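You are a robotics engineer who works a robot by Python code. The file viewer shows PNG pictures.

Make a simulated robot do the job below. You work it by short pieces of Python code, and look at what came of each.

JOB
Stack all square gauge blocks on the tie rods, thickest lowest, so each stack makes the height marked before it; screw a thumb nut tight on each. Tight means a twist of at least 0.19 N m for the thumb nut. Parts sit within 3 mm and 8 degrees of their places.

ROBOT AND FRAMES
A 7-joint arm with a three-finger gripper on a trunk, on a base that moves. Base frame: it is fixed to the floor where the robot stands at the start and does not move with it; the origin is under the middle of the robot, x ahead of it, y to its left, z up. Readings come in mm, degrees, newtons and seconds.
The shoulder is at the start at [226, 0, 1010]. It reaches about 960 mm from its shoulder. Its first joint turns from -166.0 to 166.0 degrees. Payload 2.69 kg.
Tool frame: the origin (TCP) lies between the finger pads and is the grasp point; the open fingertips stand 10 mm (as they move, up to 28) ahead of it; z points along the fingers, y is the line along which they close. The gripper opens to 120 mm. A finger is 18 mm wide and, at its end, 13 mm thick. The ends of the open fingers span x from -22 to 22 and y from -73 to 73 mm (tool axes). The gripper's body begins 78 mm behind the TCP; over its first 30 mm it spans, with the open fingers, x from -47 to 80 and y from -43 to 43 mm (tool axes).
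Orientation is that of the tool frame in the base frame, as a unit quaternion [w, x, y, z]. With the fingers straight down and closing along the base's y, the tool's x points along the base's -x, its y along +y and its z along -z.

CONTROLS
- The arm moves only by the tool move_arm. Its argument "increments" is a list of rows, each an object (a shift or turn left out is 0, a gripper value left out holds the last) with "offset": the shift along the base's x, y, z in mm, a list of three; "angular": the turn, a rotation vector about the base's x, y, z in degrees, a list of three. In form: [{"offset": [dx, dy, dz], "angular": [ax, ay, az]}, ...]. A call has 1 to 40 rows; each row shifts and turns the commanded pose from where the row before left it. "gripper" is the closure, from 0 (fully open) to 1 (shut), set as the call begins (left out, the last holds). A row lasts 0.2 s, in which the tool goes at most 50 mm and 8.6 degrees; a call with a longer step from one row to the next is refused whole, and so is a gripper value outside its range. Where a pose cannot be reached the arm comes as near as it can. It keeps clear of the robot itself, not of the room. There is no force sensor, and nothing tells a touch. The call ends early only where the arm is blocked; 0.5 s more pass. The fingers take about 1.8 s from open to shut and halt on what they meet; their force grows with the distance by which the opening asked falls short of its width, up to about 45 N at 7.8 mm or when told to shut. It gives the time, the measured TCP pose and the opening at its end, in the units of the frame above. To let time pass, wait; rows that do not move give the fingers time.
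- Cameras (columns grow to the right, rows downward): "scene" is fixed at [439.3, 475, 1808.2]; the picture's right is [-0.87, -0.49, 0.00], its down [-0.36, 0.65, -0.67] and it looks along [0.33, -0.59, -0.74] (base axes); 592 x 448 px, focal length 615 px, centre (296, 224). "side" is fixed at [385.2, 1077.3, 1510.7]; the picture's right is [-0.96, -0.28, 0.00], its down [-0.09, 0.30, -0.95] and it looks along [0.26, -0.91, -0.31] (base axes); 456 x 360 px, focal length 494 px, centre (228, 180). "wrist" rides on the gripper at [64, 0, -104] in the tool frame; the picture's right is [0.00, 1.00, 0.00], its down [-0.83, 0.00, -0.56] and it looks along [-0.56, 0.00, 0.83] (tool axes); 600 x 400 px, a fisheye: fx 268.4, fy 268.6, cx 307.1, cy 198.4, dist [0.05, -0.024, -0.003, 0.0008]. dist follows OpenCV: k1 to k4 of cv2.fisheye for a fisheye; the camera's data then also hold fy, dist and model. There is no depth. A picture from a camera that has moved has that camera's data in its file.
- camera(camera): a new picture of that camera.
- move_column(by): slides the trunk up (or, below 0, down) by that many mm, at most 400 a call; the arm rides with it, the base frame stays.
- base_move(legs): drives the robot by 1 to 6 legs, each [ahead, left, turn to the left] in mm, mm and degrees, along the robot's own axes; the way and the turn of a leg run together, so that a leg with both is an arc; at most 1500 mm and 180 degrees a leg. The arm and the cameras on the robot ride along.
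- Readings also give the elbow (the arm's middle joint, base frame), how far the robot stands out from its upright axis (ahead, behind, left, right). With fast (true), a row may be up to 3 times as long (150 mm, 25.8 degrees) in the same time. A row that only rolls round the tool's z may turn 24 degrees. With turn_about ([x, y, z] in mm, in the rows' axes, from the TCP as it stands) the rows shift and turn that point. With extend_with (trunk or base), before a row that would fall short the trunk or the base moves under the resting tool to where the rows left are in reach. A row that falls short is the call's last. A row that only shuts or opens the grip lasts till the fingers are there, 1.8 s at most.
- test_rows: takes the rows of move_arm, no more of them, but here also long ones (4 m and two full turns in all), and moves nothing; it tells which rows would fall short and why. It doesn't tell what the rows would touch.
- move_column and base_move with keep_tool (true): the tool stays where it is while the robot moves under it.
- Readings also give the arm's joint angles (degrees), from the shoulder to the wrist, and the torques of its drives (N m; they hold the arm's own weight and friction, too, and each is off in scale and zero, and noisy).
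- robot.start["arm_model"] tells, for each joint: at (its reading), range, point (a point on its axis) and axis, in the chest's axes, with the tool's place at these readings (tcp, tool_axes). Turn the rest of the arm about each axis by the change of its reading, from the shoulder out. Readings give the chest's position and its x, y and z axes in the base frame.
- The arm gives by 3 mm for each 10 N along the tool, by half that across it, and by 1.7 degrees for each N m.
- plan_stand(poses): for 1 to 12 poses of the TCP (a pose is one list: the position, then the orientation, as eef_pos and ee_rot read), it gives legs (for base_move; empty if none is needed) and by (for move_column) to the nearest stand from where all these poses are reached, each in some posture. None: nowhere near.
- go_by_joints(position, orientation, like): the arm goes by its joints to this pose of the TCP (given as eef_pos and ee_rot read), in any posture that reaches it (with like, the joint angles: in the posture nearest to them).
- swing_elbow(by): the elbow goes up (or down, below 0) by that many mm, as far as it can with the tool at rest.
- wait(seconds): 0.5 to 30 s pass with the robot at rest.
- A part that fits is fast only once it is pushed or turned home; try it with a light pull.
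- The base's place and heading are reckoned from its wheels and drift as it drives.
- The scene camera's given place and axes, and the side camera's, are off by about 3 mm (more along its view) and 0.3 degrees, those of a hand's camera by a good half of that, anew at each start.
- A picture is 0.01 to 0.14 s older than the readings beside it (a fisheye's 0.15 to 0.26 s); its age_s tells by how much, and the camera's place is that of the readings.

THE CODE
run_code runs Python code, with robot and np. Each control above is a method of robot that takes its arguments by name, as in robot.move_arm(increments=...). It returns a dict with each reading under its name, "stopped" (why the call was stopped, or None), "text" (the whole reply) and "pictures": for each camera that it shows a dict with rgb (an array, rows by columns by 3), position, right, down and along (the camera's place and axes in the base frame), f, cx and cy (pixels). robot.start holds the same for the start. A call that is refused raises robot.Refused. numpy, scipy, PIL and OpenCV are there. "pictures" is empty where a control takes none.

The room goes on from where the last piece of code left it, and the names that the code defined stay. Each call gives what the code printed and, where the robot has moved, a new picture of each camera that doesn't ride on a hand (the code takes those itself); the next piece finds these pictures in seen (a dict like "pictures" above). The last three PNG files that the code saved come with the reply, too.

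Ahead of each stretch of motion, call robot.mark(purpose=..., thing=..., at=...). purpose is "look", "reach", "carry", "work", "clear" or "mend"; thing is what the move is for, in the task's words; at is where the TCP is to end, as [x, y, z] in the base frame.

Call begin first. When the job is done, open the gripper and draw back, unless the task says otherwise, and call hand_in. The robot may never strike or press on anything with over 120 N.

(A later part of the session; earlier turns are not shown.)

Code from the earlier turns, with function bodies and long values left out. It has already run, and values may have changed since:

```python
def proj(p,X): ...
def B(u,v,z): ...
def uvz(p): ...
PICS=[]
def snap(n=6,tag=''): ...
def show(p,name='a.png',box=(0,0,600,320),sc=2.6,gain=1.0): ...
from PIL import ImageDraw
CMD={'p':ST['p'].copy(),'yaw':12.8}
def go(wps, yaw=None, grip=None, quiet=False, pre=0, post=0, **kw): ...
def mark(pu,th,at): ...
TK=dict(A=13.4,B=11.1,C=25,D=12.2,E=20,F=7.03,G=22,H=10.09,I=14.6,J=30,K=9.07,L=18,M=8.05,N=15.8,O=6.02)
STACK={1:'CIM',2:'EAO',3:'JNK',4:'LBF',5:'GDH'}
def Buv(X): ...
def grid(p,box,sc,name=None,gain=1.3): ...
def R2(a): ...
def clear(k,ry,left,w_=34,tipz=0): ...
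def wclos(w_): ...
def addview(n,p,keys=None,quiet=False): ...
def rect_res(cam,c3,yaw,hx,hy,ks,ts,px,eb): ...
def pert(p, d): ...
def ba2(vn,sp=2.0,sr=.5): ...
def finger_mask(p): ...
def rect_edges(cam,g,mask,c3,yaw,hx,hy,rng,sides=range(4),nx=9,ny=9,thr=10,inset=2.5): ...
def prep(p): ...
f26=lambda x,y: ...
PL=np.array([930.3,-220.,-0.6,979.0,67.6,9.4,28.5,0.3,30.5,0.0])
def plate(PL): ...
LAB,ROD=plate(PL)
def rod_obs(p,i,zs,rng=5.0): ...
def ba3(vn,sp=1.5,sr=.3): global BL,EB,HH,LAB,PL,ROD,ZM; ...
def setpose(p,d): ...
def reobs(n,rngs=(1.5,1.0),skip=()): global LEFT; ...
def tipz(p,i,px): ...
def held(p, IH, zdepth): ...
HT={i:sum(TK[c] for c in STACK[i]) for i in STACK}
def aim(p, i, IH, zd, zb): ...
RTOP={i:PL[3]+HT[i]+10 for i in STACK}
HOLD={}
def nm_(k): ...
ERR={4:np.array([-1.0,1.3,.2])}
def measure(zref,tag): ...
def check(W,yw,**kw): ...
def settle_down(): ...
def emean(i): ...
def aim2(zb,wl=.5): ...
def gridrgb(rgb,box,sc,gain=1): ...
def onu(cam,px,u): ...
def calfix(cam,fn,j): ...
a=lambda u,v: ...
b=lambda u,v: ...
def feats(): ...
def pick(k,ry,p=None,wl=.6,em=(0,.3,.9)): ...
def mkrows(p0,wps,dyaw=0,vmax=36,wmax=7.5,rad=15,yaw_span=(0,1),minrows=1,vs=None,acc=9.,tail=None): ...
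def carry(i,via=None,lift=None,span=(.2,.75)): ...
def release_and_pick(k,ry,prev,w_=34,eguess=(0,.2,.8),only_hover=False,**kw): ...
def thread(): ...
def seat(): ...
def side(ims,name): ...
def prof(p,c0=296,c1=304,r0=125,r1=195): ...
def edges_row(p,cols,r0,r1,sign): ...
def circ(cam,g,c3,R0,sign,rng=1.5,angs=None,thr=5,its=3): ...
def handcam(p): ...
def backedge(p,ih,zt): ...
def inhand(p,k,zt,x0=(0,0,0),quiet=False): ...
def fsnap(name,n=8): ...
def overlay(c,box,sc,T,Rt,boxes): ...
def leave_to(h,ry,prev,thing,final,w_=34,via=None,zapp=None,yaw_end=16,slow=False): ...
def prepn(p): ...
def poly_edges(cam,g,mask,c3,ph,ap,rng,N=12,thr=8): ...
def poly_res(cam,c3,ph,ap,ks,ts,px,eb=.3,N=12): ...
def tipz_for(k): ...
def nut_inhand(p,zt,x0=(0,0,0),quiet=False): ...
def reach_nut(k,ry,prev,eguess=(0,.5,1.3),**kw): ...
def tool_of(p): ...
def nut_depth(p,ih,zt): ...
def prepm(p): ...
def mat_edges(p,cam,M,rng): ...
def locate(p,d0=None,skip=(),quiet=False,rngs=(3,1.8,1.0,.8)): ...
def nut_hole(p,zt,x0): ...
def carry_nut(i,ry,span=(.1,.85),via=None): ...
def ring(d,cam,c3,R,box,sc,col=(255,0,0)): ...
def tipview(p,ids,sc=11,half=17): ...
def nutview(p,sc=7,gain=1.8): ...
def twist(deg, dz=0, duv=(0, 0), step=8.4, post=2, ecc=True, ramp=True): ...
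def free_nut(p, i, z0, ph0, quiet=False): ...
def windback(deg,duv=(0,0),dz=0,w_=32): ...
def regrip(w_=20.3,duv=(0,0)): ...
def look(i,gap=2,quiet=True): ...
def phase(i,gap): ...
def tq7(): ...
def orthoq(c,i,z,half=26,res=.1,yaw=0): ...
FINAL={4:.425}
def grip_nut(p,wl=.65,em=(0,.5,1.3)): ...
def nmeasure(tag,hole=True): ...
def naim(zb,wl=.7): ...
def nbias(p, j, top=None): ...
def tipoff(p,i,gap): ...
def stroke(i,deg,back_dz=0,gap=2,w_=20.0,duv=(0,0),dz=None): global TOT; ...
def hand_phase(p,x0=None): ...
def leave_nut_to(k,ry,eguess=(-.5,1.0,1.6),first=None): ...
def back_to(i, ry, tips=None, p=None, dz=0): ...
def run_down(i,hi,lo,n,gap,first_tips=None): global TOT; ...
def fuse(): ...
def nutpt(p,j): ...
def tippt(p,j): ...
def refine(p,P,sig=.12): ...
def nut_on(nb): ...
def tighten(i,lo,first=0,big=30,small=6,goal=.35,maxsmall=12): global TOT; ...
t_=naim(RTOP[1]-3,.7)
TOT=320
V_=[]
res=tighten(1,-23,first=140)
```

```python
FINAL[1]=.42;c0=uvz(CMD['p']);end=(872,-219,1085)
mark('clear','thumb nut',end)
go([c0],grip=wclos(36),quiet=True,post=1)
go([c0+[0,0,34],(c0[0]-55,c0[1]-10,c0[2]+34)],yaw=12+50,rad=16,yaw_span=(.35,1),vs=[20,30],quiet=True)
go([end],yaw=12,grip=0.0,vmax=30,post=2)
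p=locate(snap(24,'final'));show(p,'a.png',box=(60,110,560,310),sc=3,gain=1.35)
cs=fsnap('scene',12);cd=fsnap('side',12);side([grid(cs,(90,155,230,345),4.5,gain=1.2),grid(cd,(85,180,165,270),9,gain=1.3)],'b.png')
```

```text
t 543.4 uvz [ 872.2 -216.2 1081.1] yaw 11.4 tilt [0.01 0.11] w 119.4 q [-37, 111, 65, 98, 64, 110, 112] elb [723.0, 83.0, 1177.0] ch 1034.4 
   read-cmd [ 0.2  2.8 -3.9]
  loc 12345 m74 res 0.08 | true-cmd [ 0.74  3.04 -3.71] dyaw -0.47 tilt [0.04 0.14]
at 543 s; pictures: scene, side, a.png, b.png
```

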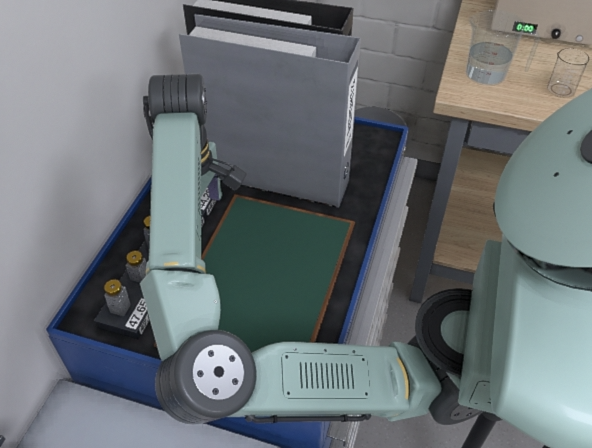

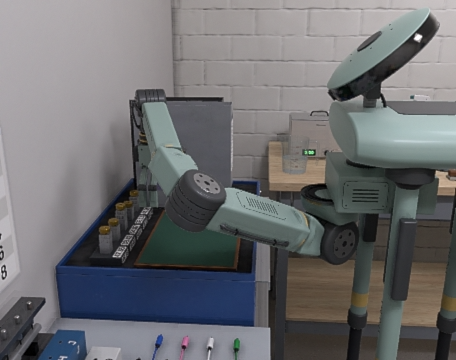

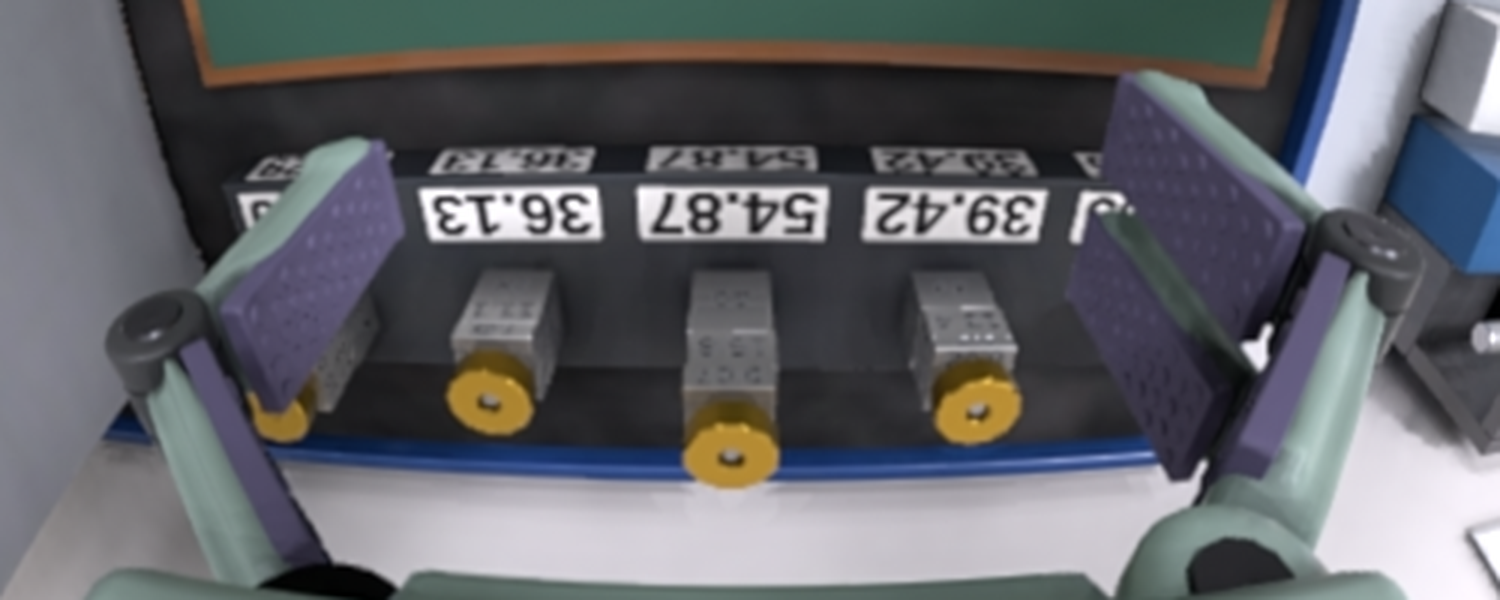

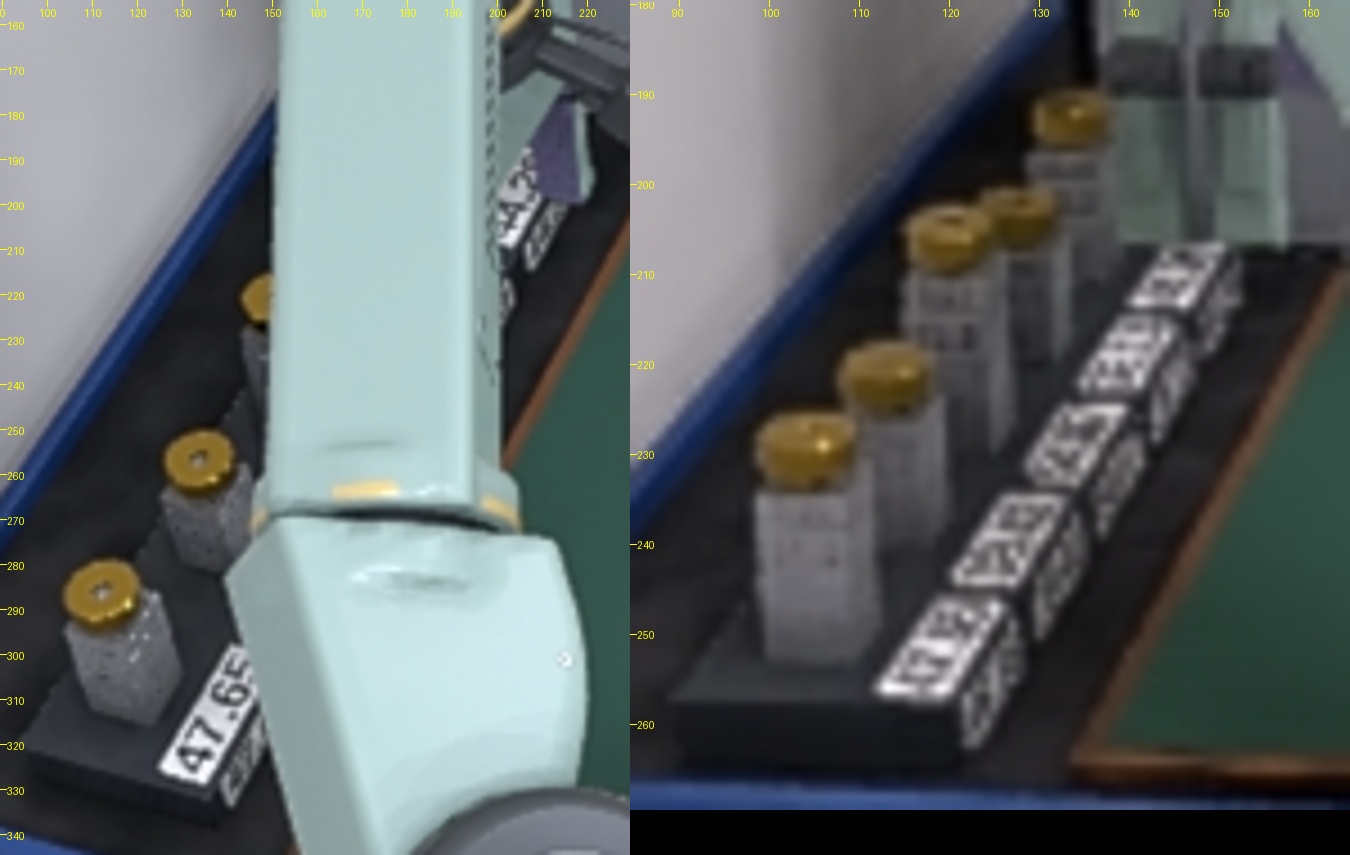

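```python
def wire(c,i,sc,half=(26,44),gain=1.5):
    m=proj(c,B(*ROD[i],PL[3]+HT[i]*.65));box=(int(m[0]-half[0]),int(m[1]-half[1]),int(m[0]+half[0]),int(m[1]+half[1]));im=grid(c,box,sc,gain=gain);d=ImageDraw.Draw(im);z=PL[3]
    P=ROD[i]+np.array([[1,1],[-1,1],[-1,-1],[1,-1]])*12.05@R2(PL[2]).T
    for zz in [z]+list(z+np.cumsum([TK[k] for k in STACK[i]])):
        for q in (proj(c,Buv(np.c_[P,np.full(4,zz)]))-box[:2]+.5)*sc: d.ellipse([q[0]-2,q[1]-2,q[0]+2,q[1]+2],fill=(255,0,0))
    ring(d,c,(*ROD[i],z+HT[i]+13.4),12.1,box,sc,(0,255,255));return im
cw=p['cam']|{'img':p['img']}
side([wire(cw,i,6,(28,44)) for i in (5,4,3,2)],'a.png')
q5=[q for q in PICS if q['tag']=='hovN' and abs(q['T'][1]+219)<5][0]
side([wire(cs,1,13,(18,24),1.3),wire(cd,1,20,(12,16),1.4),wire(q5['cam']|{'img':q5['img']},5,9,(22,34))],'b.png')
for j in (2,3,4): print(j,end=' ');free_nut(p,j,PL[3]+HT[j]+13.4,0)
print(FINAL)
```

```text
2   free nut (du,dv,gap) by hole [-0.03  0.08 -1.37] by rim [-0.11  0.25 -1.15] phase 8.4
3   free nut (du,dv,gap) by hole [ 0.    0.17 -1.32] by rim [ 0.    0.2  -1.11] phase -1.3
4   free nut (du,dv,gap) by hole [ 0.01  0.03 -1.22] by rim [ 0.1   0.22 -1.01] phase 5.2
{4: 0.425, 5: 0.41, 3: 0.39, 2: 0.41, 1: 0.42}
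at 543 s; pictures: a.png, b.png
```

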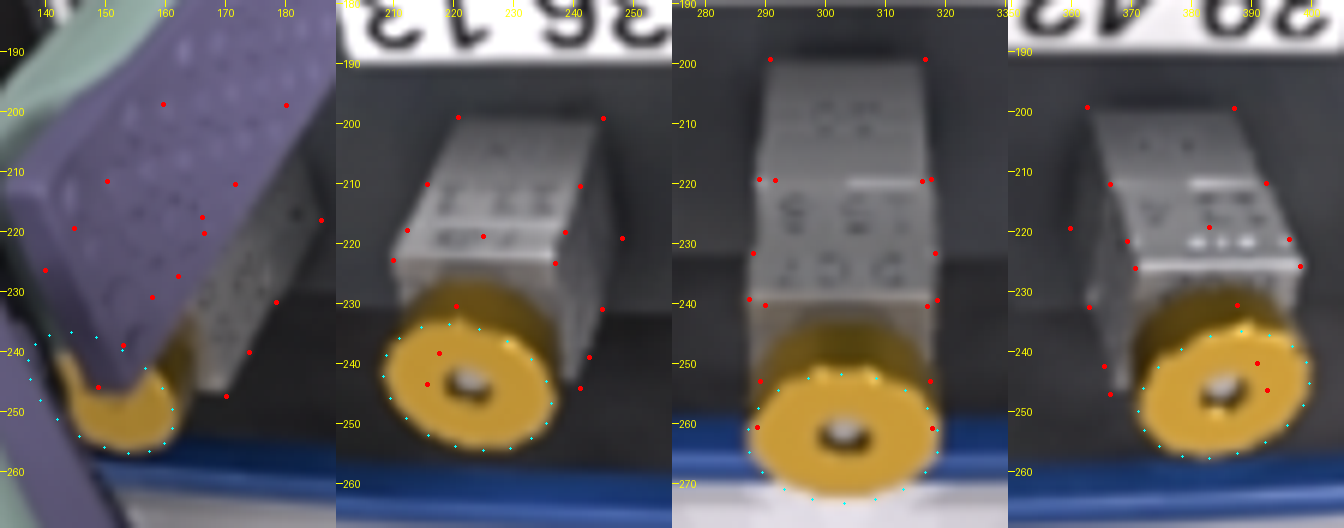

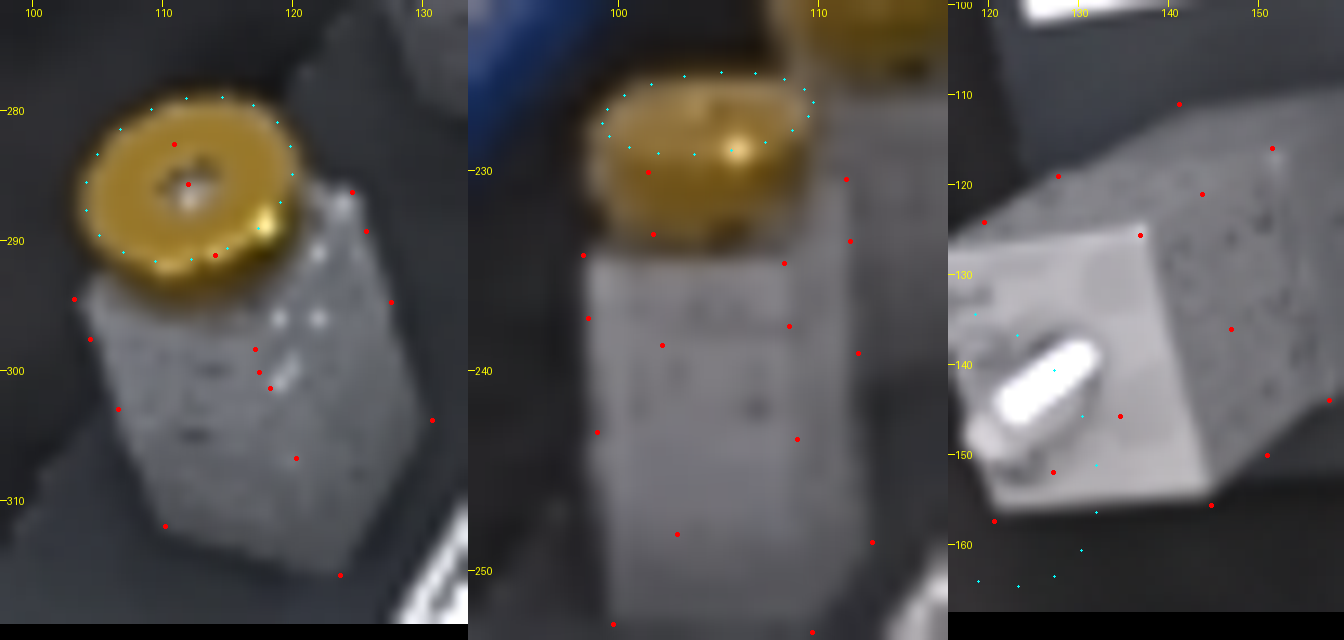

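Request:
hand_in()

```text
Handed in.
```

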